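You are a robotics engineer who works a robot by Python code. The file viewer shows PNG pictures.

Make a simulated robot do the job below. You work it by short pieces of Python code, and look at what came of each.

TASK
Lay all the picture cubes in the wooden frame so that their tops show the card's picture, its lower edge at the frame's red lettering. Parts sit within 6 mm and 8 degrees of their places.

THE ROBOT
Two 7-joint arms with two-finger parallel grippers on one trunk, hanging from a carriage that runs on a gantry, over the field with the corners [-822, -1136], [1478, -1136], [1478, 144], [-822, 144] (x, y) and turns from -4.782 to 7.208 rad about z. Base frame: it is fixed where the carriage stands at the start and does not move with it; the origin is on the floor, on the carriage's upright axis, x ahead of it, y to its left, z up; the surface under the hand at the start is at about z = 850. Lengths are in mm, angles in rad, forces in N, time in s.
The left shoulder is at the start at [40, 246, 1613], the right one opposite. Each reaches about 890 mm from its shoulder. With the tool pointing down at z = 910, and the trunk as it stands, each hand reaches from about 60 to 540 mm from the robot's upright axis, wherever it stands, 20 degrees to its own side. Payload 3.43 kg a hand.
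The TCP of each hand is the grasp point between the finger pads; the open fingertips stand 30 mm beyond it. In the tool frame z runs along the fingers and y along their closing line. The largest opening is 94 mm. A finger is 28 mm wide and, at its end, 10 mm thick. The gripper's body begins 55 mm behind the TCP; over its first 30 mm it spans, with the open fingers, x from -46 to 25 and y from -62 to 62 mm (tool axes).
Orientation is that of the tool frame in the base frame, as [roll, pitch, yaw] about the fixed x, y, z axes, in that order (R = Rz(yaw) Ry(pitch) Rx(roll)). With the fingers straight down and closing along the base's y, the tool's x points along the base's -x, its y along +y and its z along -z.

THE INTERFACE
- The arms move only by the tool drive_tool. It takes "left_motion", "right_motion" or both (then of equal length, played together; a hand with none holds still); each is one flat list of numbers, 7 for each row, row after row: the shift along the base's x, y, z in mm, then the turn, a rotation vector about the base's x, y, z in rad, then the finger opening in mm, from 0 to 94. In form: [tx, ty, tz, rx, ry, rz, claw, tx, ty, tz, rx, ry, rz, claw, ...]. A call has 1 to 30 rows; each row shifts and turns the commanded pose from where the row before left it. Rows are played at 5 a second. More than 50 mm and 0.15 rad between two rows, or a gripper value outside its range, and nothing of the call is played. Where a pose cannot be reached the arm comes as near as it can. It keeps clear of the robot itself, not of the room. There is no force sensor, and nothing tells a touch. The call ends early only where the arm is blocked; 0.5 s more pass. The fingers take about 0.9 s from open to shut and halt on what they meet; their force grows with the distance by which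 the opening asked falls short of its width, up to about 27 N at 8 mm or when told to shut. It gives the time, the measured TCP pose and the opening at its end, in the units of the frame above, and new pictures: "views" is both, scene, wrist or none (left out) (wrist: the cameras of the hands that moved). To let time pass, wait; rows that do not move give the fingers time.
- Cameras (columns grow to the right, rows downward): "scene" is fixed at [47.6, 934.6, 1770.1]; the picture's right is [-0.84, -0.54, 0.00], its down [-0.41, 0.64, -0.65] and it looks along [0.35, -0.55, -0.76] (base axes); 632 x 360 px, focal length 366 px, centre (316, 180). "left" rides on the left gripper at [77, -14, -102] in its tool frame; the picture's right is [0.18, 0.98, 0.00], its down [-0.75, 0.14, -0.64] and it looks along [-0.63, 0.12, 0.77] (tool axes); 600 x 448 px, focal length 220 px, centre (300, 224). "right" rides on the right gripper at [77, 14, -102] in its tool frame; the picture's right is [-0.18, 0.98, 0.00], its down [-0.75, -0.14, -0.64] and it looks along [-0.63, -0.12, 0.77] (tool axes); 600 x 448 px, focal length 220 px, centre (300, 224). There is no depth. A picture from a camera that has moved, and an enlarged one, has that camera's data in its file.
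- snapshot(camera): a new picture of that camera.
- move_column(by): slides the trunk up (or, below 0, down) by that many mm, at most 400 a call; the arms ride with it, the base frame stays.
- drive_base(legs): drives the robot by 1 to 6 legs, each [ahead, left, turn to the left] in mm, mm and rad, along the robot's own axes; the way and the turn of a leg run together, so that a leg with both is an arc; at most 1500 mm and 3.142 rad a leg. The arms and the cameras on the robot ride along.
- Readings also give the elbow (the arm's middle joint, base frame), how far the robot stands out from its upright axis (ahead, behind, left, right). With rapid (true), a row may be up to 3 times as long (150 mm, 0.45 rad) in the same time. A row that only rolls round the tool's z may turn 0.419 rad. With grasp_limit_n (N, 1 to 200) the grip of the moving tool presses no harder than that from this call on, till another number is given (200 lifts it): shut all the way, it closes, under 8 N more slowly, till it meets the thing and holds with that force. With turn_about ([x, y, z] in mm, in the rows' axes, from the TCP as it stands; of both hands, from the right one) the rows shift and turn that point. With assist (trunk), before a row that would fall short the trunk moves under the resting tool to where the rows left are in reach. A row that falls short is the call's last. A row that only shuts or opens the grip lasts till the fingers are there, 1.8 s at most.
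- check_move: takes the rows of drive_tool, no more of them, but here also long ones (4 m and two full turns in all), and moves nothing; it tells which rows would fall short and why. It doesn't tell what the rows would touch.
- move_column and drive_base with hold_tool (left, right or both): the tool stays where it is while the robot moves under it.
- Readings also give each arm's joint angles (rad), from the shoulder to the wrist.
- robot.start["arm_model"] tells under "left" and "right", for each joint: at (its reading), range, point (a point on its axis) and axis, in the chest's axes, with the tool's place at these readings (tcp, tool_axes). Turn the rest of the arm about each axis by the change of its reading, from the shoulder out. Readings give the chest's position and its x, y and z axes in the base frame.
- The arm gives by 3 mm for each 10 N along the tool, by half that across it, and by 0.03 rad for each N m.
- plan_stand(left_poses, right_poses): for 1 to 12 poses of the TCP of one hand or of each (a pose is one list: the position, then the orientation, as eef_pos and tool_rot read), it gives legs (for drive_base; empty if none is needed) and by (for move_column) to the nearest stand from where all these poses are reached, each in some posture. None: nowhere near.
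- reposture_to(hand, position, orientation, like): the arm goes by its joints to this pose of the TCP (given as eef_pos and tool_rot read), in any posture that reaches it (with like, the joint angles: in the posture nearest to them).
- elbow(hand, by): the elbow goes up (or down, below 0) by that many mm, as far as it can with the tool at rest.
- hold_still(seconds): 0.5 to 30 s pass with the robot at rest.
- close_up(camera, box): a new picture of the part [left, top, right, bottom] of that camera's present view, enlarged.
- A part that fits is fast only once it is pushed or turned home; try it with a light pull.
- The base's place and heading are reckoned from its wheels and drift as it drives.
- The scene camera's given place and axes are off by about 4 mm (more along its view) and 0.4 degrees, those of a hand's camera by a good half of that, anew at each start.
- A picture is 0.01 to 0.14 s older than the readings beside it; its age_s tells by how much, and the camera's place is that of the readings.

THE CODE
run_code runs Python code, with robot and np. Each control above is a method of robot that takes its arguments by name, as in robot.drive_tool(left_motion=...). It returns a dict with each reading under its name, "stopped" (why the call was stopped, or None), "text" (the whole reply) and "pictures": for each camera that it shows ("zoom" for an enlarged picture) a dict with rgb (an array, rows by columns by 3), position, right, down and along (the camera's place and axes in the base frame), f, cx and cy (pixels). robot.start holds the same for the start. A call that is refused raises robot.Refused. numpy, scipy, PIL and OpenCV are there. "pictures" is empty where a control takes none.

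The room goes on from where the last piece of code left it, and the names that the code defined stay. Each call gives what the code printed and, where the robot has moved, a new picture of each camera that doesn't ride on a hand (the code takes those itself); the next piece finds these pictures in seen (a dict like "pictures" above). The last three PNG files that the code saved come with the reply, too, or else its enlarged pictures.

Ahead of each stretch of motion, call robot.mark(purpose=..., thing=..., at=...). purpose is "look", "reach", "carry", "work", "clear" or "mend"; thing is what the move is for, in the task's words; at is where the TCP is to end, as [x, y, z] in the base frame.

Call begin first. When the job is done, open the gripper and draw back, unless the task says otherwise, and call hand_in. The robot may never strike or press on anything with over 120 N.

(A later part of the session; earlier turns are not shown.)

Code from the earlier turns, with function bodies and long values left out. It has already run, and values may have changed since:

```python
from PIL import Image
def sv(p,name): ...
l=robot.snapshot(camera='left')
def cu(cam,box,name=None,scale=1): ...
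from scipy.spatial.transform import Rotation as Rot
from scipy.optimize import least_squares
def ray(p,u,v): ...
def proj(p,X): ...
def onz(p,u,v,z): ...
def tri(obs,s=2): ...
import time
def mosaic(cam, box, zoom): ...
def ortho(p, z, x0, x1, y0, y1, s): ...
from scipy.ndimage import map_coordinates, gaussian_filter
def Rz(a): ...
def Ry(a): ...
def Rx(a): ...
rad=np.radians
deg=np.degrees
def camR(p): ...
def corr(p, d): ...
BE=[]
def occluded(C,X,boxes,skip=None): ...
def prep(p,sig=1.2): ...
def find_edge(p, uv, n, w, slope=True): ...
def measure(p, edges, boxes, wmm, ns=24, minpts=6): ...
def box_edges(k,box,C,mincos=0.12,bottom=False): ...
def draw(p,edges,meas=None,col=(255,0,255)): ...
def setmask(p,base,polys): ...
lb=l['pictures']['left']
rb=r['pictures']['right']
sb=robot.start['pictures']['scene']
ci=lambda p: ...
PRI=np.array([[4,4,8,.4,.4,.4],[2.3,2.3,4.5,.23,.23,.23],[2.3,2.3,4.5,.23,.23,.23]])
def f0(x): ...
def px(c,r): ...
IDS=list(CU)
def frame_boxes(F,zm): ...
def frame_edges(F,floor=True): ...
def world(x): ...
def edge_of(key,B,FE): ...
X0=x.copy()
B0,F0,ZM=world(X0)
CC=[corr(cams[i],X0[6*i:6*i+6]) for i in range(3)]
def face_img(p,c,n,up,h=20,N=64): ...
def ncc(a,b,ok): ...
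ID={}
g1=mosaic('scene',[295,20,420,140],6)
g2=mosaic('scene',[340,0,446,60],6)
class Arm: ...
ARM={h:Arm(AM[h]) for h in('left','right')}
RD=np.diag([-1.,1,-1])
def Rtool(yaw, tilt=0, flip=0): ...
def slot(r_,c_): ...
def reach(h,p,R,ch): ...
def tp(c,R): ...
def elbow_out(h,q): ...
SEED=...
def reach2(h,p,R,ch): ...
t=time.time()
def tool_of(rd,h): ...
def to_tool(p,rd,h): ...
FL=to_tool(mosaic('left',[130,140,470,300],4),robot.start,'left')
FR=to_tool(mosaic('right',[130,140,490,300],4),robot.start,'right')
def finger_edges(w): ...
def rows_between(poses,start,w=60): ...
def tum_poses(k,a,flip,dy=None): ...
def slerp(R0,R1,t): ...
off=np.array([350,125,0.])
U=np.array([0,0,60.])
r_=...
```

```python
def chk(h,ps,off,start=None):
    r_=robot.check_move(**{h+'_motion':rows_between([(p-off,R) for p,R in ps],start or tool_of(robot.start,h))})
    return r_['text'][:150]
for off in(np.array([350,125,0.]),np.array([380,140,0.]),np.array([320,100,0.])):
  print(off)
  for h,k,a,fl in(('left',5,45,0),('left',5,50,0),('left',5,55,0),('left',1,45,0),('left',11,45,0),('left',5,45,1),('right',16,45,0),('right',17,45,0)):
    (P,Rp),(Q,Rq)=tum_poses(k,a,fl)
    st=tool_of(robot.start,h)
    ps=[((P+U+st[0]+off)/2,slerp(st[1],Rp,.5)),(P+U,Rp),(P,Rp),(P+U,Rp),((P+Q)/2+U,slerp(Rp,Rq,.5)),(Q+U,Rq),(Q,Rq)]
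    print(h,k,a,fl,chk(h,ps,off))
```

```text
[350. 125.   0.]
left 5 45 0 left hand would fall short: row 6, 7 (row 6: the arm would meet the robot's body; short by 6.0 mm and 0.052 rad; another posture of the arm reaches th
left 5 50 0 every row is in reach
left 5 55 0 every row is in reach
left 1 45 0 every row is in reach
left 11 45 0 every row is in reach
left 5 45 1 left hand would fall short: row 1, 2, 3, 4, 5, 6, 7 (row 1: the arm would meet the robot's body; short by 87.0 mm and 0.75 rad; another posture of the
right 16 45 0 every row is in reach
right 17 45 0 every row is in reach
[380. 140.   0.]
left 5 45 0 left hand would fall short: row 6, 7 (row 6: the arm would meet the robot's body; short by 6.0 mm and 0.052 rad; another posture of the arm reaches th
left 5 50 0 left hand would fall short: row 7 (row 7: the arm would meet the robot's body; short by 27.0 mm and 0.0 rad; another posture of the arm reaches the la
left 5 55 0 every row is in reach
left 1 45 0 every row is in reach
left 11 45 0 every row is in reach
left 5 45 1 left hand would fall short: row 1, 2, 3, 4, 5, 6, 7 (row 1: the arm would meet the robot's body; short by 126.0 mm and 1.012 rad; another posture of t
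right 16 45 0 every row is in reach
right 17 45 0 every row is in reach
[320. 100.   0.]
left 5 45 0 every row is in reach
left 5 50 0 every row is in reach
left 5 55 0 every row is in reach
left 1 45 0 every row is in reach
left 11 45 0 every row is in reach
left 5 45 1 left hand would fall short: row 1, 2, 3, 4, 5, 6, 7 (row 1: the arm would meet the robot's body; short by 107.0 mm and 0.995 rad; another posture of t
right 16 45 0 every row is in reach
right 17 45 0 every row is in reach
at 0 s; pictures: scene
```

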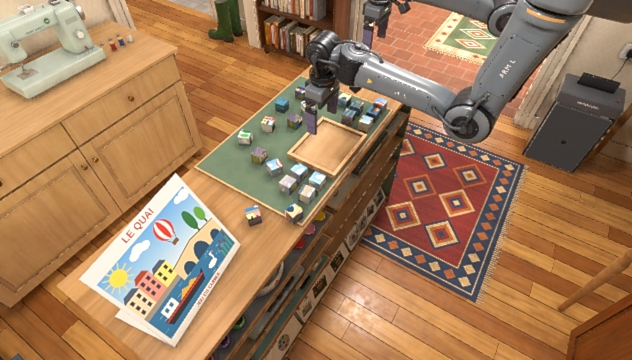

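```python
def hand_boxes(h,w):
    Bx=[]
    def add(nm,x,y,z):
        lo=np.array([x[0],min(y),z[0]],float);hi=np.array([x[1],max(y),z[1]],float);Bx.append((nm,(lo+hi)/2,np.eye(3),(hi-lo)/2))
    for s_ in(-1,1):
        add('tip',(-14,14),(s_*w/2,s_*(w/2+10.5)),(4,30))
        add('fin',(-15,15),(s_*w/2,s_*(w/2+17)),(-60,4))
    add('rail',(-25,25),(-62,62),(-85,-55))
    add('body',(-46,25),(-62,62),(-125,-55))
    add('wrist',(-48,48),(-48,48),(-240,-125))
    q=FL if h=='left' else FR;R=camR(q);pos=np.array([77,-14 if h=='left' else 14,-102.])
    Bx.append(('cam',pos-R[:,2]*14,R,np.array([19,19,17.])))
    return Bx
def all_edges(c,R,hh): return [(None,c+R@(hh*a),c+R@(hh*b),None) for a,b,_,_ in BE]
for nm,g,h in(('a',g1,'left'),('b',g2,'right')):
    t_,R=tool_of(robot.start,h);E=[]
    for n_,c,Rb,hh in hand_boxes(h,94):
        if n_!='wrist': E+=all_edges(t_+R@c,R@Rb,hh)
    im=draw(corr(g,X0[:6]),E);Image.fromarray(im).resize((int(im.shape[1]*1.6),int(im.shape[0]*1.6)),Image.LANCZOS).save(nm+'.png')
```

```text
at 0 s; pictures: a.png, b.png
```

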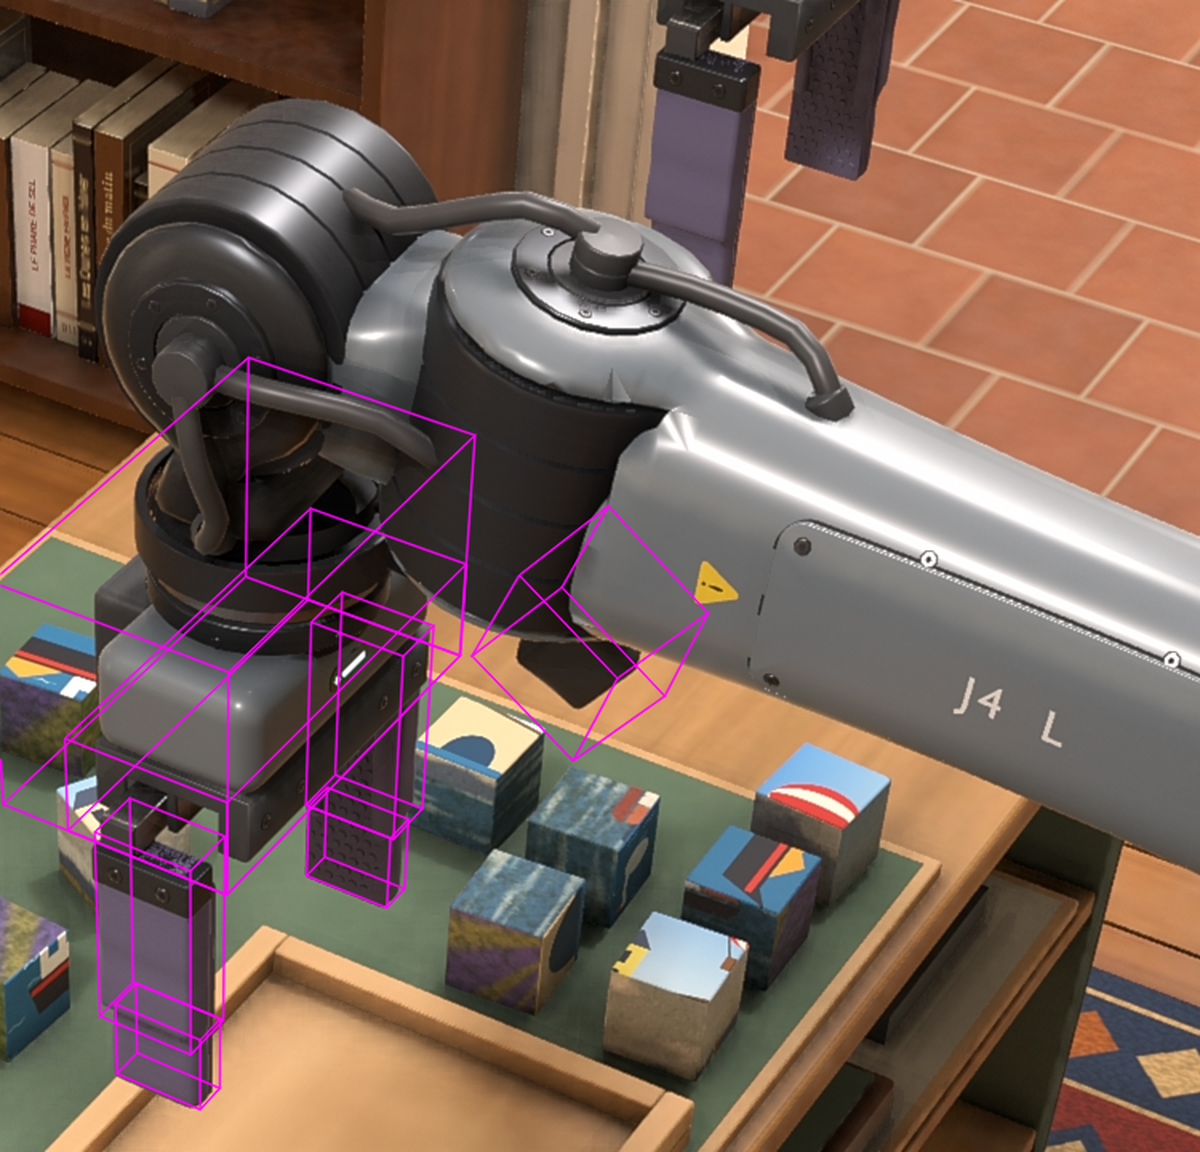

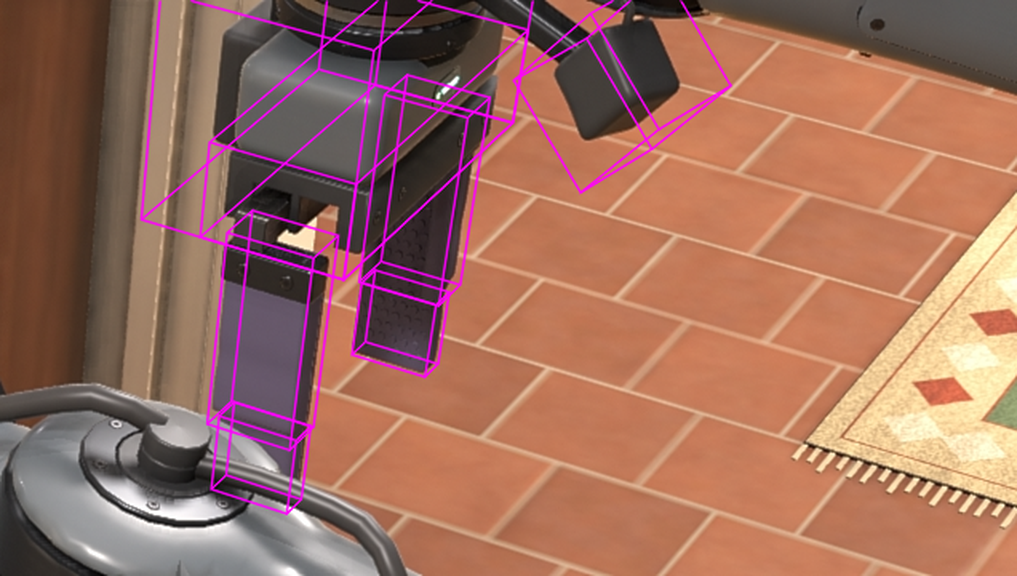

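```python
def hand_boxes(h,w,mg=0):
    Bx=[]
    def add(nm,x,y,z,m=mg):
        lo=np.array([x[0],min(y),z[0]],float);hi=np.array([x[1],max(y),z[1]],float);Bx.append((nm,(lo+hi)/2,np.eye(3),(hi-lo)/2+m))
    for s_ in(-1,1):
        add('tip%d'%s_,(-14,14),(s_*w/2,s_*(w/2+10.5)),(4,30))
        add('fin%d'%s_,(-15,15),(s_*w/2,s_*(w/2+17)),(-60,4))
    add('rail',(-25,25),(-62,62),(-85,-55))
    add('body',(-46,25),(-62,62),(-125,-55))
    add('wrist',(-48,48),(-48,48),(-240,-125))
    q=FL if h=='left' else FR;R=camR(q);pos=np.array([77,-14 if h=='left' else 14,-102.])
    Bx.append(('cam',pos-R[:,2]*16,R,np.array([16,16,16.])))
    return Bx
def sep(a,b):
    c1,R1_,h1=a;c2,R2_,h2=b;d=c2-c1
    if np.linalg.norm(d)-np.linalg.norm(h1)-np.linalg.norm(h2)>30: return 30.
    Cx=np.cross(R1_.T[:,None,:],R2_.T[None,:,:]).reshape(9,3);n=np.linalg.norm(Cx,axis=1);Cx=Cx[n>1e-3]/n[n>1e-3,None]
    Ax=np.vstack([R1_.T,R2_.T,Cx])
    return min(30.,float((np.abs(Ax@d)-np.abs(Ax@R1_)@h1-np.abs(Ax@R2_)@h2).max()))
def fixed_boxes(F,zm):
    d=frame_boxes(F,zm)
    d['mat']=(np.array([600,125,zm-4]),np.eye(3),np.array([215,315,4.]))
    d['table']=(np.array([600,300,zm-58]),np.eye(3),np.array([240,750,50.]))
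    a=np.array([513,588,850.]);b=np.array([654,610,1100.]);e=np.array([-44,297,0.]);e/=np.linalg.norm(e);u=b-a;u-=e*(u@e);L=np.linalg.norm(u);u/=L
    d['card']=((a+b)/2+e*150,np.stack([u,e,np.cross(u,e)],1),np.array([L/2,152,4]))
    d['card2']=(np.array([690,770,975.]),Rz(rad(8.4)),np.array([65,152,125.]))
    return d
def clear(h,poses,boxes,held=None,skip=()):
    # least gap per pair; poses: (p,R,w); held: (offset,R) of the cube in the tool
    best={}
    for p,R,w in poses:
        parts=[(n,(p+R@c,R@Rb,hh)) for n,c,Rb,hh in hand_boxes(h,w)]
        if held is not None: parts.append(('held',(p+R@held[0],R@held[1],np.full(3,20.))))
        for n,a in parts:
            for k,b in boxes.items():
                if k in skip or (n,k) in skip: continue
                g=sep(a,b)
                if g<best.get((n,k),30): best[(n,k)]=g
    return sorted([(round(g,1),)+k for k,g in best.items()],key=lambda a:a[0])
CELL={k:ID[k]['tile'] for k in IDS}
def Gof(k,Rc=None):
    n,up=ID[k]['n'],ID[k]['up'];return np.stack([up,np.cross(n,up),n],0)
def vert_poses(k,phi,depth):
    c=B0[k][0];G=Gof(k);Rq=Rtool(phi);Rp=G.T@Rq;P=c+[0,0,20-depth+30]
    return (P,Rp),(slot(*CELL[k])+G@(P-c)+[0,0,8 if depth<10 else 0],Rq)
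PLAN=[('left',2,0,16),('left',3,90,16),('left',11,'T',45),('left',1,'T',45),('left',5,'T',47),('left',7,-90,16),
('right',17,'T',45),('right',16,'T',45),('right',20,90,16),('right',15,90,16),('right',14,0,16),('right',18,0,16),('right',13,-90,16),('right',19,90,7),('right',12,90,7),
('left',9,180,16),('left',10,90,16),('left',8,-90,7),('left',4,90,7)]
Wb={**B0,**fixed_boxes(F0,ZM)}
off=np.array([320,100,0.])
for h,k,phi,d in PLAN:
    (P,Rp),(Q,Rq)=tum_poses(k,d,0) if phi=='T' else vert_poses(k,phi,d)
    c1=clear(h,[(P,Rp,50)],Wb,skip=(k,))[:3]
    Wb[k]=(slot(*CELL[k]),np.eye(3),np.full(3,20.))
    c2=clear(h,[(Q,Rq,48)],Wb,skip=(k,))[:3]
    st=tool_of(robot.start,h)
    if phi=='T': mid=slerp(Rp,Rq,.5)
    else:
        y0=deg(np.arctan2(-Rp[1,0],-Rp[0,0]));mid=Rtool((y0+phi)/2)
    ps=[((P+U+st[0]+off)/2,slerp(st[1],Rp,.5)),(P+U,Rp),(P,Rp),(P+U,Rp),((P+Q)/2+U,mid),(Q+U,Rq),(Q,Rq)]
    print(h,k,CELL[k],phi,c1,c2,'|',chk(h,ps,off))
```

```text
left 2 (0, 2) 0 [(23.9, 'tip-1', 'mat'), (23.9, 'tip1', 'mat'), (26.4, 'fin-1', 3)] [(7.1, 'tip-1', 'fF'), (7.1, 'tip1', 'fF'), (27.0, 'tip-1', 'mat')] | every row is in reach
left 3 (0, 4) 90 [(10.1, 'fin-1', 4), (13.4, 'tip-1', 4), (23.9, 'tip-1', 'mat')] [(5.5, 'tip-1', 'fF'), (7.0, 'tip-1', 'fR'), (7.0, 'tip1', 'fR')] | left hand would fall short: row 6 (row 6: the arm would meet the robot's body; short by 7.0 mm and 0.087 rad; another posture of the arm reaches the l
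left 11 (3, 0) T [(15.0, 'tip-1', 'mat'), (15.0, 'tip1', 'mat'), (21.3, 'fin-1', 3)] [(3.1, 'tip1', 'fL'), (19.1, 'body', 2), (20.8, 'fin1', 'fL')] | every row is in reach
left 1 (2, 0) T [(13.1, 'cam', 4), (15.0, 'tip-1', 'mat'), (15.0, 'tip1', 'mat')] [(3.1, 'tip1', 'fL'), (16.5, 'tip-1', 11), (16.5, 'tip1', 11)] | every row is in reach
left 5 (0, 0) T [(1.6, 'fin-1', 4), (5.1, 'fin1', 6), (5.2, 'fin-1', 6)] [(3.5, 'tip1', 'fL'), (6.6, 'tip-1', 'fF'), (6.6, 'tip1', 'fF')] | every row is in reach
left 7 (2, 2) -90 [(23.9, 'tip-1', 'mat'), (23.9, 'tip1', 'mat')] [(21.8, 'fin1', 2), (27.0, 'tip-1', 'mat'), (27.0, 'tip1', 'mat')] | every row is in reach
right 17 (2, 3) T [(1.9, 'fin1', 18), (4.1, 'fin-1', 19), (6.7, 'tip-1', 16)] [(16.5, 'tip-1', 7), (16.5, 'tip1', 7), (21.5, 'fin-1', 'fN')] | every row is in reach
right 16 (3, 3) T [(1.4, 'fin1', 19), (3.2, 'fin-1', 20), (4.8, 'fin1', 18)] [(6.6, 'tip-1', 'fN'), (6.6, 'tip1', 'fN'), (16.5, 'tip-1', 7)] | every row is in reach
right 20 (0, 3) 90 [(23.9, 'tip-1', 'mat'), (23.9, 'tip1', 'mat'), (25.7, 'fin1', 19)] [(5.5, 'tip-1', 'fF'), (7.4, 'tip-1', 2), (7.4, 'tip-1', 3)] | right hand would fall short: row 1, 2, 3 (row 1: the arm would meet the robot's body; short by 142.0 mm and 0.489 rad; another posture of the arm reac
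right 15 (2, 4) 90 [(23.9, 'tip-1', 'mat'), (23.9, 'tip1', 'mat')] [(7.0, 'tip-1', 'fR'), (7.0, 'tip1', 'fR'), (7.4, 'tip-1', 17)] | every row is in reach
right 14 (1, 0) 0 [(23.9, 'tip-1', 'mat'), (23.9, 'tip1', 'mat')] [(5.5, 'tip1', 'fL'), (7.4, 'tip-1', 1), (7.4, 'tip-1', 5)] | every row is in reach
right 18 (1, 2) 0 [(23.9, 'tip-1', 'mat'), (23.9, 'tip1', 'mat'), (26.4, 'fin-1', 19)] [(7.4, 'tip-1', 2), (7.4, 'tip-1', 7), (7.4, 'tip-1', 17)] | every row is in reach
right 13 (3, 1) -90 [(23.9, 'tip-1', 'mat'), (23.9, 'tip1', 'mat')] [(5.5, 'tip-1', 'fN'), (7.4, 'tip-1', 11), (7.4, 'tip1', 1)] | every row is in reach
right 19 (3, 2) 90 [] [(1.0, 'tip-1', 7), (7.4, 'tip-1', 13), (7.4, 'tip-1', 16)] | every row is in reach
right 12 (3, 4) 90 [] [(1.0, 'tip-1', 15), (7.4, 'tip-1', 16), (7.4, 'tip-1', 17)] | every row is in reach
left 9 (1, 4) 180 [(23.9, 'tip-1', 'mat'), (23.9, 'tip1', 'mat')] [(5.5, 'tip1', 'fR'), (7.4, 'tip-1', 3), (7.4, 'tip-1', 15)] | left hand would fall short: row 6, 7 (row 6: the arm would meet the robot's body; short by 24.0 mm and 0.209 rad; another posture of the arm reaches t
left 10 (1, 1) 90 [(23.9, 'tip-1', 'mat'), (23.9, 'tip1', 'mat')] [(7.4, 'tip-1', 2), (7.4, 'tip-1', 5), (7.4, 'tip-1', 14)] | every row is in reach
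left 8 (2, 1) -90 [(28.7, 'tip-1', 'mat')] [(1.0, 'tip-1', 13), (1.0, 'tip1', 10), (7.4, 'tip-1', 1)] | every row is in reach
left 4 (0, 1) 90 [(5.9, 'tip1', 6), (14.4, 'tip-1', 'fN'), (14.4, 'tip-1', 'fL')] [(1.0, 'tip1', 10), (7.4, 'tip-1', 2), (7.4, 'tip-1', 5)] | every row is in reach
at 0 s; pictures: scene
```

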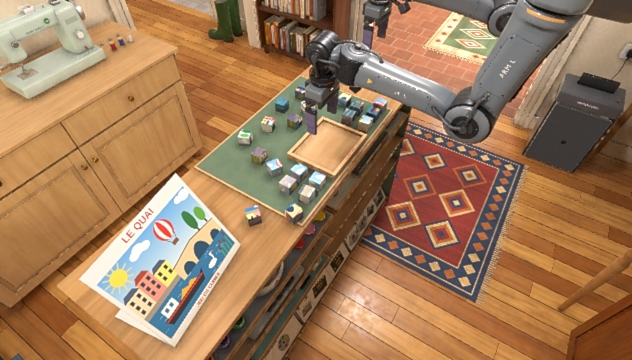

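```python
def chk2(h,ps,off,park):
    o='right' if h=='left' else 'left';st=tool_of(robot.start,o)
    po=[((st[0]+park[0]-off)/2,slerp(st[1],park[1],.5))]+[(park[0]-off,park[1])]*(len(ps)-1)
    r_=robot.check_move(**{h+'_motion':rows_between([(p-off,R) for p,R in ps],tool_of(robot.start,h)),o+'_motion':rows_between(po,st)})
    return r_['text'][:130]
for off in (np.array([320,100,0.]),np.array([320,125,0.])):
  for h,k,phi,d in [('left',3,90,16),('left',3,-90,16),('left',3,180,16),('left',9,180,16),('left',9,0,16),('left',5,'T',45),('left',5,'T',47),('right',20,90,16),('right',20,-90,16),('right',14,0,16),('right',13,-90,16)]:
    (P,Rp),(Q,Rq)=tum_poses(k,d,0) if phi=='T' else vert_poses(k,phi,d)
    st=tool_of(robot.start,h)
    if phi=='T': mid=slerp(Rp,Rq,.5)
    else:
        y0=deg(np.arctan2(-Rp[1,0],-Rp[0,0]));mid=Rtool((y0+phi)/2)
    ps=[((P+U+st[0]+off)/2,st[1]),(P+U,slerp(st[1],Rp,.5)),(P+U,Rp),(P,Rp),(P+U,Rp),((P+Q)/2+U,mid),(Q+U,Rq),(Q,Rq)]
    park=(np.array([520,-190,1000.]),RD) if h=='left' else (np.array([700,400,1000.]),RD)
    print(h,k,CELL[k],phi,'|',chk2(h,ps,off,park))
```

```text
left 3 (0, 4) 90 | left hand would fall short: row 8 (row 8: the arm would meet the robot's body; short by 19.0 mm and 0.0 rad; another posture of th
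left 3 (0, 4) -90 | every row is in reach
left 3 (0, 4) 180 | left hand would fall short: row 7, 8 (row 7: the arm would meet the robot's body; short by 42.0 mm and 0.541 rad; another posture 
left 9 (1, 4) 180 | left hand would fall short: row 7, 8 (row 7: the arm would meet the robot's body; short by 40.0 mm and 0.332 rad; another posture 
left 9 (1, 4) 0 | every row is in reach
left 5 (0, 0) T | every row is in reach
left 5 (0, 0) T | every row is in reach
right 20 (0, 3) 90 | every row is in reach
right 20 (0, 3) -90 | every row is in reach
right 14 (1, 0) 0 | every row is in reach
right 13 (3, 1) -90 | every row is in reach
left 3 (0, 4) 90 | left hand would fall short: row 8 (row 8: the arm would meet the robot's body; short by 60.0 mm and 0.0 rad; another posture of th
left 3 (0, 4) -90 | every row is in reach
left 3 (0, 4) 180 | left hand would fall short: row 7, 8 (row 7: the arm would meet the robot's body; short by 38.0 mm and 0.471 rad; another posture 
left 9 (1, 4) 180 | left hand would fall short: row 7, 8 (row 7: the arm would meet the robot's body; short by 64.0 mm and 0.541 rad; another posture 
left 9 (1, 4) 0 | every row is in reach
left 5 (0, 0) T | left hand would fall short: row 7, 8 (row 7: the arm would meet the robot's body; short by 7.0 mm and 0.07 rad; another posture of
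left 5 (0, 0) T | left hand would fall short: row 7, 8 (row 7: the arm would meet the robot's body; short by 7.0 mm and 0.07 rad; another posture of
right 20 (0, 3) 90 | every row is in reach
right 20 (0, 3) -90 | every row is in reach
right 14 (1, 0) 0 | every row is in reach
right 13 (3, 1) -90 | every row is in reach
at 0 s; pictures: scene
```

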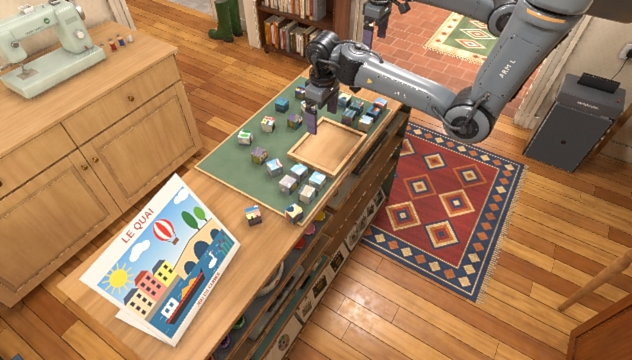

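```python
robot.mark(purpose='reach',thing='picture cubes (stand over the frame)',at=[772,352,1123])
rd=robot.drive_base(legs=[[320,100,0]])
print(rd['text'])
LAST=rd
l2=robot.snapshot(camera='left');r2=robot.snapshot(camera='right')
for h,p in(('left',l2['pictures']['left']),('right',r2['pictures']['right'])):
    q=to_tool(p,rd,h);print(h,p['position'],q['position'],np.round(camR(q),4).tolist())
sv(l2['pictures']['left'],'a.png')
```

```text
time: 2.4
left_eef_pos: [774.3, 350.0, 1122.9]
left_tool_rot: [3.141, 0.0, 3.138]
left_width: 94.1
left_joint angles: [0.061, 0.012, -0.009, 1.695, 0.068, -1.756, -0.058]
left_elbow: [415.0, 348.7, 1277.1]
right_eef_pos: [799.5, -9.5, 1181.0]
right_tool_rot: [-3.14, 0.001, 3.137]
right_width: 93.8
right_joint angles: [0.215, -0.073, -0.288, 1.655, -0.026, -1.88, 0.321]
right_elbow: [463.0, -115.9, 1289.9]
trunk travel left (down, up): [-766.0, 15.0]
robot x, y, heading: [322.9, 98.1, -0.008]
stands out: [528.0, 94.0, 314.0, 308.0]
chest position: [320.8, 98.8, 1613.6]
chest axes: [[1.0, -0.003, 0.0001], [0.003, 1.0, 0.0], [-0.0001, 0.0, 1.0]]
left [ 698.4  334.7 1224.4] [  75.84  -15.51 -101.51] [[0.1855, -0.7533, -0.631], [0.9827, 0.1422, 0.1191], [-0.0, -0.6422, 0.7666]]
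right [ 721.3    5.3 1281.2] [  78.17   14.28 -100.3 ] [[-0.1828, -0.7547, -0.6301], [0.9831, -0.1419, -0.1152], [-0.0025, -0.6406, 0.7679]]
at 2 s; pictures: scene, a.png
```

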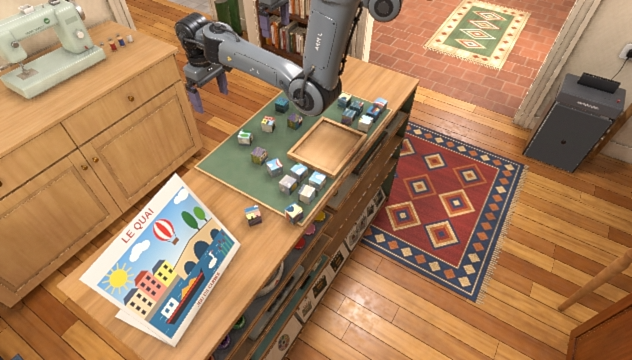

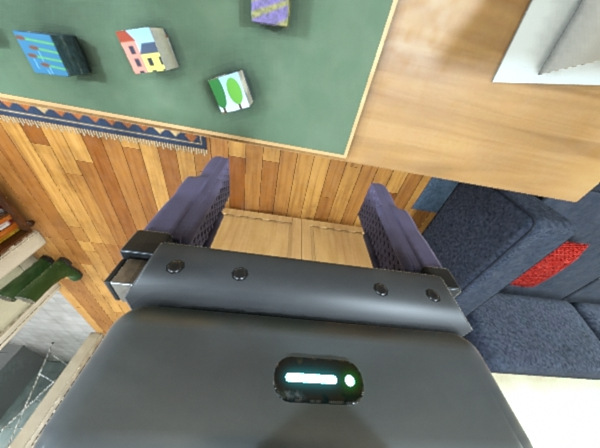

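```python
SZ=X0[18]
WB={k:(v[0].copy(),v[1].copy(),v[2].copy()) for k,v in B0.items()}   # world cubes
FW=F0.copy()
def setpose(p,t,R):
    q=dict(p);q['position']=np.array(t,float);q['right'],q['down'],q['along']=R.T;return q
def mul(A,B): return A[0]+A[1]@B[0],A[1]@B[1]
def inv(A): return -A[1].T@A[0],A[1].T
def dT(d): return np.array(d[:3],float),Rot.from_rotvec(rad(np.array(d[3:6],float))).as_matrix()
def logT(A): return np.r_[A[0],deg(Rot.from_matrix(A[1]).as_rotvec())]
def nominal(sg):
    # mount from the start readings of both hands, mirrored and averaged
    R=np.array([[0.1815*sg,-0.7538,-0.6315],[0.9834,0.1391*sg,0.1166*sg],[0,-0.6422,0.7666]])
    U_,_,V=np.linalg.svd(R);return np.array([76.8,-14.2*sg,-101.7]),U_@V
NOM={'left':nominal(1),'right':nominal(-1)}
MD={'left':X0[6:12].copy(),'right':X0[12:18].copy()}
def mount(h): return mul(NOM[h],dT(MD[h]))
TWB=(np.zeros(3),np.eye(3))
def hand_occ(h,Tt,w,mg=2.0):
    return {'h'+n:(Tt[0]+Tt[1]@c,Tt[1]@Rb,hh) for n,c,Rb,hh in hand_boxes(h,w,mg) if n not in('cam','wrist')}
def world_edges(C,skip=()):
    E=frame_edges(FW,floor=False)
    for k,b in WB.items():
        if k not in skip: E+=box_edges(k,b,C)
    return E
def coarse(p,E,occ,rng=8):
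    prep(p);H,W=p['rgb'].shape[:2]
    if 'gm' not in p:
        gx=np.gradient(p['sm'],axis=1);gy=np.gradient(p['sm'],axis=0)
        p['gm']=gaussian_filter(np.sqrt(np.sqrt((gx**2+gy**2).sum(-1))),1.5)
    X=[]
    for key,A,B,sk in E:
        P=A+np.linspace(.1,.9,max(6,int(np.linalg.norm(B-A)/8)))[:,None]*(B-A)
        if ((P-p['position'])@p['along']).min()<10: continue
        uv=proj(p,P);X.append(P[~occluded(p['position'],P,occ,sk)&(uv[:,0]>20)&(uv[:,0]<W-20)&(uv[:,1]>20)&(uv[:,1]<H-20)])
    X=np.vstack(X);best=(-1,None)
    for dz in np.arange(-rng/2,rng/2+.1,2):
      for dx in np.arange(-rng,rng+.1,1):
        for dy in np.arange(-rng,rng+.1,1):
            uv=proj(p,X-[dx,dy,dz]).astype(int)
            s_=p['gm'][uv[:,1].clip(0,H-1),uv[:,0].clip(0,W-1)].mean()
            if s_>best[0]: best=(s_,np.array([dx,dy,dz]))
    return best[1]
def fit_cam(p,h,w,held=None,skip=(),rng=6):
    # p carries the predicted pose in W; held: (k,(offset,R) in the camera frame)
    T0=(np.array(p['position']),camR(p));Tc=T0
    def ctx(Tc):
        Tt=mul(Tc,inv(mount(h)));occ={**{k:b for k,b in WB.items() if k not in skip},**frame_boxes(FW,ZM),**hand_occ(h,Tt,w)}
        if held is not None:
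            c,R=mul(Tc,held);occ['held']=(c,R,np.full(3,SZ/2+1.5))
        return world_edges(Tc[0],skip),occ
    prep(p)
    if rng:
        E,occ=ctx(Tc);Tc=(Tc[0]+coarse(p,E,occ,rng),Tc[1])
    for wm in(2.2,1.2,0.8):
        E,occ=ctx(Tc);M=measure(setpose(p,*Tc),E,occ,wm);ED={e[0]:e[1:3] for e in E}
        X=np.vstack([ED[m[0]][0]+m[1][:,None]*(ED[m[0]][1]-ED[m[0]][0]) for m in M]);UV=np.vstack([m[2] for m in M])
        N=np.vstack([np.tile(m[3]*m[4],(len(m[1]),1)) for m in M]);sg=np.concatenate([np.full(len(m[1]),0.15+0.25*m[4]) for m in M])
        def f(d):
            T_=mul(Tc,dT(d));r=((proj(setpose(p,*T_),X)-UV)*N).sum(1)/sg
            return np.r_[r,logT(mul(inv(T0),T_))/[5,5,5,.4,.4,.4]]
        s=least_squares(f,np.zeros(6),loss='cauchy');Tc=mul(Tc,dT(s.x))
    res=s.fun[:-6]*sg;cov=np.linalg.inv(s.jac.T@s.jac)
    return Tc,dict(n=len(M),med=float(np.median(np.abs(res))),sd=np.sqrt(np.diag(cov)),cov=cov,M=M,E=E,occ=occ)
def shoot(h,zoom=3):
    p=mosaic(h,[0,0,600,299],zoom);p['Tgiven']=(np.array(p['position'],float),camR(p));return p
def predict(p,h): return setpose(p,*mul(mul(TWB,p['Tgiven']),dT(MD[h])))
HE=[('left',(lb['position'],camR(lb)),(CC[1]['position'],camR(CC[1])),None,0),('right',(rb['position'],camR(rb)),(CC[2]['position'],camR(CC[2])),None,0)]
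for h,nm in(('left','a'),('right','b')):
    p=shoot(h);q=predict(p,h);Tc,info=fit_cam(q,h,94,rng=8)
    print(h,Tc[0]-q['position'],deg(Rot.from_matrix(Tc[1]@camR(q).T).as_rotvec()),info['n'],info['med'],info['sd'])
    HE.append((h,p['Tgiven'],Tc,info['cov'],1))
    Image.fromarray(draw(setpose(p,*Tc),info['E'],info['M'])).save(nm+'.png')
```

```text
left [3.46 1.26 2.6 ] [ 0.06  0.39 -0.05] 15 0.08330884721678629 [0.71 1.78 1.6  0.35 0.13 0.08]
right [ 1.42 -0.77 -0.03] [ 0.06 -0.24  0.  ] 17 0.09672916064827383 [0.91 1.44 1.18 0.26 0.1  0.08]
at 2 s; pictures: a.png, b.png
```

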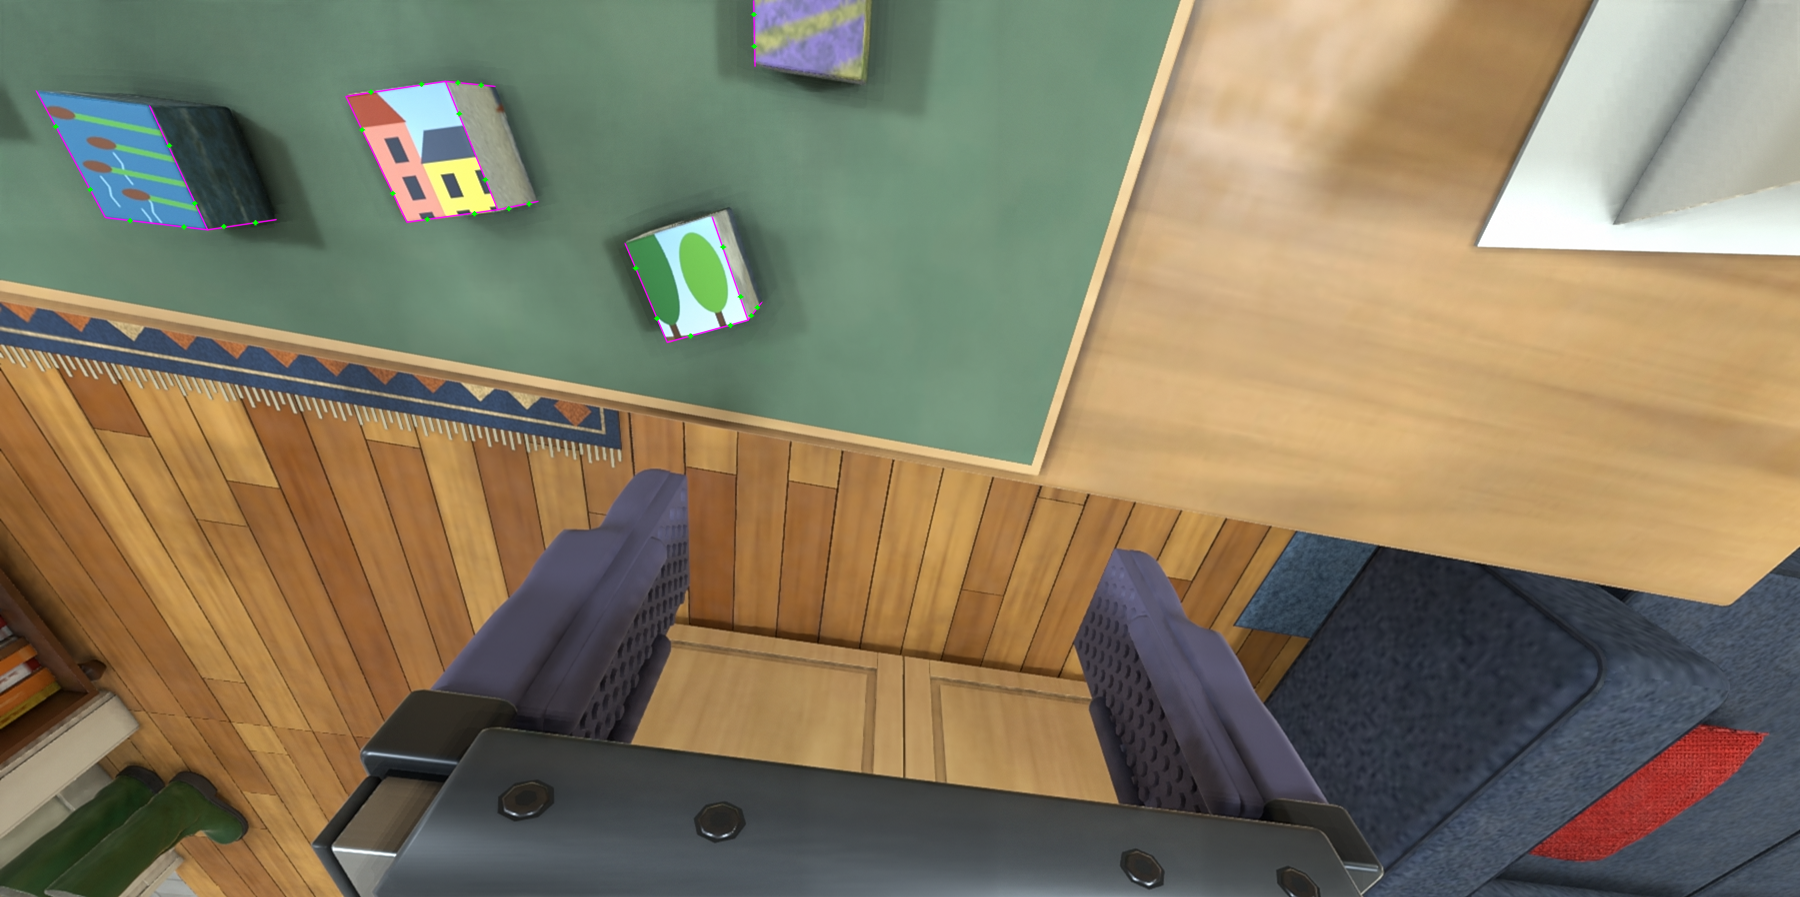

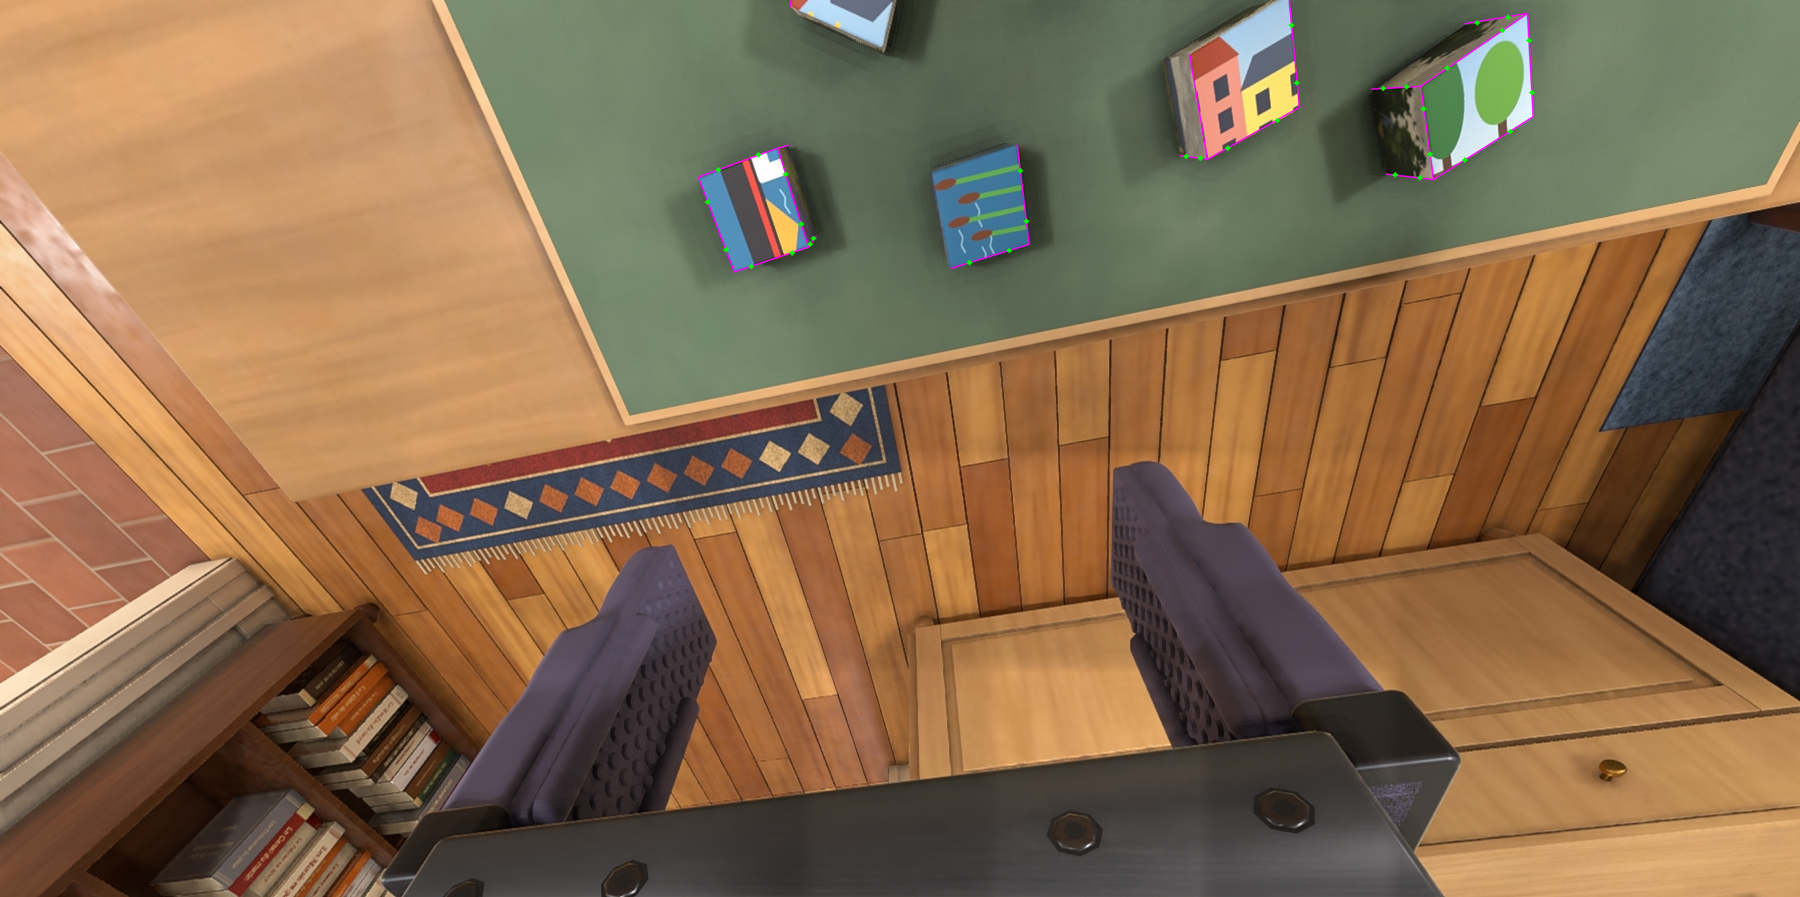

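```python
FEAT={'left':(FL,94.1,[(181,506),(439,535),(1003,597),(1211,617)],{(-1,1):(397,74),(1,1):(972,172),(1,-1):(912,296)}),
      'right':(FR,93.8,[None,(312,614),(913,549),(1192,519)],{(-1,1):(378,168),(-1,-1):(436,297),(1,1):(963,68)})}
def feat_res(md,g):
    xs,zs,ya,yb,tw,tz=g;r=[]
    for h,(P,w,sc,tc) in FEAT.items():
        q=setpose(P,*mul(NOM[h],dT(md[h])))
        for y,uv in zip((-yb,-ya,ya,yb),sc):
            if uv: r+=list((proj(q,[xs,y,zs])-uv)/2.0)
        for (sy,sx),uv in tc.items(): r+=list((proj(q,[sx*tw,sy*w/2,tz])-uv)/2.5)
    return np.r_[r,(tw-13.3)/0.7,(tz-29.5)/0.5,(xs-25)/3,(zs+63)/10]
G0=np.array([25,-63,26,50,13.3,29.5])
def calib(verbose=True):
    global MD,TWB,G0,SC
    def f(x):
        md={'left':x[:6],'right':x[6:12]};r=[feat_res(md,x[12:18]),x[:6]/PRI[1],x[6:12]/PRI[1]]
        Tw=[dT(np.r_[x[18:21],x[21:24]]),dT(np.r_[x[18:21],x[21:24]]+[x[24],x[25],0,0,0,x[26]])]
        r.append(x[18:28]/[3,3,3,.1,.1,.2,5,5,.5,.01])
        for h,Tg,Tc,cov,st in HE:
            Tg=(np.array(Tg[0],float),Tg[1]);T_=mul(mul(Tw[st],Tg),dT(md[h]))
            T_=(PIV+(T_[0]-PIV)*(1+x[27]),T_[1])
            e=logT(mul(inv(T_),(np.array(Tc[0]),Tc[1])))
            Cv=np.diag(np.array([.5,.5,.5,.1,.1,.1])**2)+(cov if cov is not None else np.diag(np.array([.7,.7,.7,.1,.1,.1])**2))
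            r.append(np.linalg.solve(np.linalg.cholesky(Cv),e))
        for h,cc in HELD:   # a held cube is centred between the pads and square to them
            c,R=mul(mul(NOM[h],dT(md[h])),cc);j=np.abs(R[1]).argmax()
            r.append([c[1]/0.2,deg(R[0,j])/0.25,deg(R[2,j])/0.25])
        return np.concatenate(r)
    s=least_squares(f,np.r_[MD['left'],MD['right'],G0,np.zeros(10)],loss='soft_l1');x=s.x
    MD={'left':x[:6].copy(),'right':x[6:12].copy()};G0=x[12:18];SC=x[27]
    TWB=dT(x[18:24]+[x[24],x[25],0,0,0,x[26]]);TWB=(TWB[0]+(mul(TWB,(PIV+[0,0,100],np.eye(3)))[0]-PIV)*SC,TWB[1])
    if verbose: print('MD',MD,'G',G0,'W',x[18:27],'scale',round(SC,4),'cost',round(s.cost,1),len(s.fun))
    return s
PIV=np.array([505,125,890.]);HELD=[]
print(feat_res(MD,G0))
s=calib();print(s.fun)
print(mul(TWB,(PIV,np.eye(3)))[0]-PIV)
```

```text
[-90.36  -9.46 -37.38  -3.91  24.29   2.97  59.33   8.29  -1.72   3.19  -4.79   2.05  -2.28   1.48 -19.6  -11.63  42.89 -19.87  98.16 -26.73   4.35  -2.86
   3.74  -3.73   2.27  -2.74   0.     0.     0.     0.  ]
MD {'left': array([ 0.67, -0.35, -0.21,  0.05, -0.13,  0.13]), 'right': array([ 1.41, -0.45,  4.15, -0.01, -0.17,  0.  ])} G [ 23.69 -62.39  21.47  39.1   13.44  29.48] W [ 0.87 -0.21 -1.35  0.01 -0.02  0.06 -1.   -0.59 -0.  ] scale 0.009 cost 8.7 76
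[ 0.09 -0.01 -0.01 -0.4   0.   -0.53  0.31  0.89 -0.37  0.95 -1.86 -0.05  0.08  0.39  0.24  0.18  0.18  0.07 -0.19 -0.03 -0.48 -0.23 -0.08 -0.37  0.03 -0.59
  0.2  -0.04 -0.44  0.06  0.29 -0.15 -0.05  0.21 -0.54  0.58  0.61 -0.2   0.92 -0.05 -0.76  0.01  0.29 -0.07 -0.45  0.08 -0.19  0.3  -0.2  -0.12 -0.01  0.9
 -0.5  -1.34  1.05  0.1   0.06 -0.15  0.56  0.04  0.09  0.16 -0.06  0.06 -0.05  0.98 -1.02  1.11  0.02  0.51 -0.88  0.1  -0.16 -1.61 -0.05  0.13]
[-0.54 -0.43 -0.28]
at 2 s; pictures: none, as the robot has not moved
```

```python
def rv(R): return Rot.from_matrix(R).as_rotvec()
def rm(v): return Rot.from_rotvec(v).as_matrix()
def make_path(pts,ref=np.zeros(3),acc=14.,vrot=0.135):
    """pts: dicts p (TCP), R, w, v (mm a row into this point), r (blend mm). ref: point of the tool that runs on the lines."""
    K=48/0.14
    n=len(pts);C=[q['p']+q['R']@ref for q in pts]
    seg=[max(np.linalg.norm(C[i+1]-C[i]),K*np.linalg.norm(rv(pts[i+1]['R']@pts[i]['R'].T)),1e-3) for i in range(n-1)]
    S=np.r_[0,np.cumsum(seg)];ds=1.0;ss=np.linspace(0,S[-1],int(S[-1]/ds)+2)
    def ramp(i,s):
        # share of segment i done at s, corners rounded
        def soft(x,r): return np.where(x<-r,0,np.where(x>r,x,(x+r)**2/(4*max(r,1e-9))))
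        def rr(j): return 0 if j in(0,n-1) else min(pts[j].get('r',15),seg[j-1]*0.95,seg[j]*0.95)
        return (soft(s-S[i],rr(i))-soft(s-S[i+1],rr(i+1)))/seg[i]
    Fr=np.array([ramp(i,ss) for i in range(n-1)]).clip(0,1)
    Cc=C[0]+Fr.T@np.diff(np.array(C),axis=0);Wd=pts[0]['w']+Fr.T@np.diff([q['w'] for q in pts])
    Rr=Rot.from_matrix(np.tile(pts[0]['R'],(len(ss),1,1)))
    for i in range(n-1): Rr=Rot.from_rotvec(Fr[i][:,None]*rv(pts[i+1]['R']@pts[i]['R'].T))*Rr
    Pp=Cc-Rr.apply(ref)
    dp=np.linalg.norm(np.diff(Pp,axis=0),axis=1)+1e-9;dr=(Rr[1:]*Rr[:-1].inv()).magnitude()+1e-9;d=np.diff(ss)
    vseg=np.array([pts[min(n-1,np.searchsorted(S,s_,side='right'))].get('v',46) for s_ in ss[:-1]])
    vm=np.minimum(np.minimum(vseg,46)*d/dp,vrot*d/dr).clip(0,80)
    v=np.r_[0,np.minimum(vm[:-1],vm[1:]),0]
    for i in range(1,len(v)): v[i]=min(v[i],np.sqrt(v[i-1]**2+2*acc*d[i-1]))
    for i in range(len(v)-2,-1,-1): v[i]=min(v[i],np.sqrt(v[i+1]**2+2*acc*0.7*d[i]))
    tt=np.r_[0,np.cumsum(2*d/(v[1:]+v[:-1]+1e-9))];N=max(1,int(np.ceil(tt[-1])))
    ti=np.linspace(0,tt[-1],N+1);si=np.interp(ti,tt,np.arange(len(ss)))
    out=[]
    for s_ in si:
        i=min(int(s_),len(ss)-2);a=s_-i
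        out.append((Pp[i]*(1-a)+Pp[i+1]*a,slerp(Rr[i].as_matrix(),Rr[i+1].as_matrix(),a),float(Wd[i]*(1-a)+Wd[i+1]*a)))
    return out
def dense(path,n=3):
    o=[]
    for a,b in zip(path[:-1],path[1:]):
        for t in np.arange(n)/n: o.append((a[0]*(1-t)+b[0]*t,slerp(a[1],b[1],t),a[2]*(1-t)+b[2]*t))
    return o+[path[-1]]
def to_rows(path):
    Rb=TWB[1].T;rows=[]
    for a,b in zip(path[:-1],path[1:]):
        rows.append([float(v) for v in np.r_[Rb@(b[0]-a[0])/(1+SCU),Rb@rv(b[1]@a[1].T),np.clip(b[2],0,94)]])
    return rows
SCU=0.0
def toB(p): return [round(float(v),1) for v in mul(inv(TWB),(p,np.eye(3)))[0]]
CUR={};WID={'left':94.,'right':94.};LOG=[]
for h in('left','right'):
    Tg=[e for e in HE if e[0]==h][-1][1];CUR[h]=mul(TWB,mul(Tg,inv(NOM[h])))
def allboxes(): return {**{k:(b[0],b[1],np.full(3,20.)) for k,b in WB.items()},**fixed_boxes(FW,ZM)}
def reachable(paths):
    kw={}
    for h,path in paths.items():
        st=int(np.ceil((len(path)-1)/30));pp=path[::st]+([path[-1]] if (len(path)-1)%st else [])
        kw[h+'_motion']=sum(to_rows(pp),[])
    return robot.check_move(**kw)['text']
def play(paths,**kw):
    global LAST
    rows={h:to_rows(p) for h,p in paths.items()};N=len(next(iter(rows.values())))
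    parts=np.array_split(np.arange(N),int(np.ceil(N/30)))
    for idx in parts:
        rd=robot.drive_tool(**{h+'_motion':sum([r[i] for i in idx],[]) for h,r in rows.items()},**kw);LAST=rd
        if rd['stopped'] or 'short' in rd['text']:
            print(rd['text']);raise RuntimeError('stopped')
    for h,p in paths.items():
        CUR[h]=p[-1][:2];WID[h]=p[-1][2]
        t_,R=mul(TWB,tool_of(rd,h));print(h,'t',rd['time'],'rows',N,'reading-aim',t_-p[-1][0],deg(rv(R@p[-1][1].T)),'w',rd[h+'_width'],'q',rd[h+'_joint angles'])
    return rd
def P_(p,R,w,v=46,r=15): return dict(p=np.array(p,float),R=R,w=w,v=v,r=r)
def here(h): return P_(*CUR[h],WID[h])
def look(h,held=None,skip=(),rng=4,save=None,w=None):
    p=shoot(h);q=predict(p,h);Tc,info=fit_cam(q,h,LAST[h+'_width'] if w is None else w,held=held,skip=skip,rng=rng)
    HE.append((h,p['Tgiven'],Tc,info['cov'],1));Tt=mul(Tc,inv(mount(h)))
    print('look: seen-aim',Tt[0]-CUR[h][0],deg(rv(Tt[1]@CUR[h][1].T)),'seen-reading',Tt[0]-mul(mul(TWB,p['Tgiven']),inv(NOM[h]))[0],'n',info['n'],'med %.2f'%info['med'],'sd',info['sd'])
    p=setpose(q,*Tc)
    if save: Image.fromarray(draw(p,info['E'],info['M'])).save(save)
    LOG.append((h,p,dict(WB),held))
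    return p,Tc,Tt,info
h='left';k=2
(P,Rp),(Q,Rq)=vert_poses(2,0,16)
path=make_path([here(h),P_(P+[0,0,75],Rp,58,r=40),P_(P+[0,0,30],Rp,58,v=25)])
print(len(path),clear(h,dense(path),allboxes())[:4],reachable({h:path}))
robot.mark(purpose='reach',thing='picture cube (cloud and balloon)',at=toB(P))
play({h:path})
p,Tc,Tt,info=look(h,save='a.png')
```

```text
12 [(14.0, 'tip-1', 2), (14.0, 'tip1', 2), (28.1, 'tip-1', 3)] every row is in reach
left t 5.1 rows 11 reading-aim [ 0.87  0.33 -0.48] [ 0.19 -0.11 -0.3 ] w 58.2 q [-0.361, 0.084, -0.134, 1.58, -0.077, -1.21, -0.25]
look: seen-aim [1.74 3.33 0.96] [ 0.11  0.19 -0.24] seen-reading [ 1.91  2.62 -0.32] n 21 med 0.12 sd [0.35 0.47 0.2  0.15 0.09 0.05]
at 5 s; pictures: scene, a.png
```

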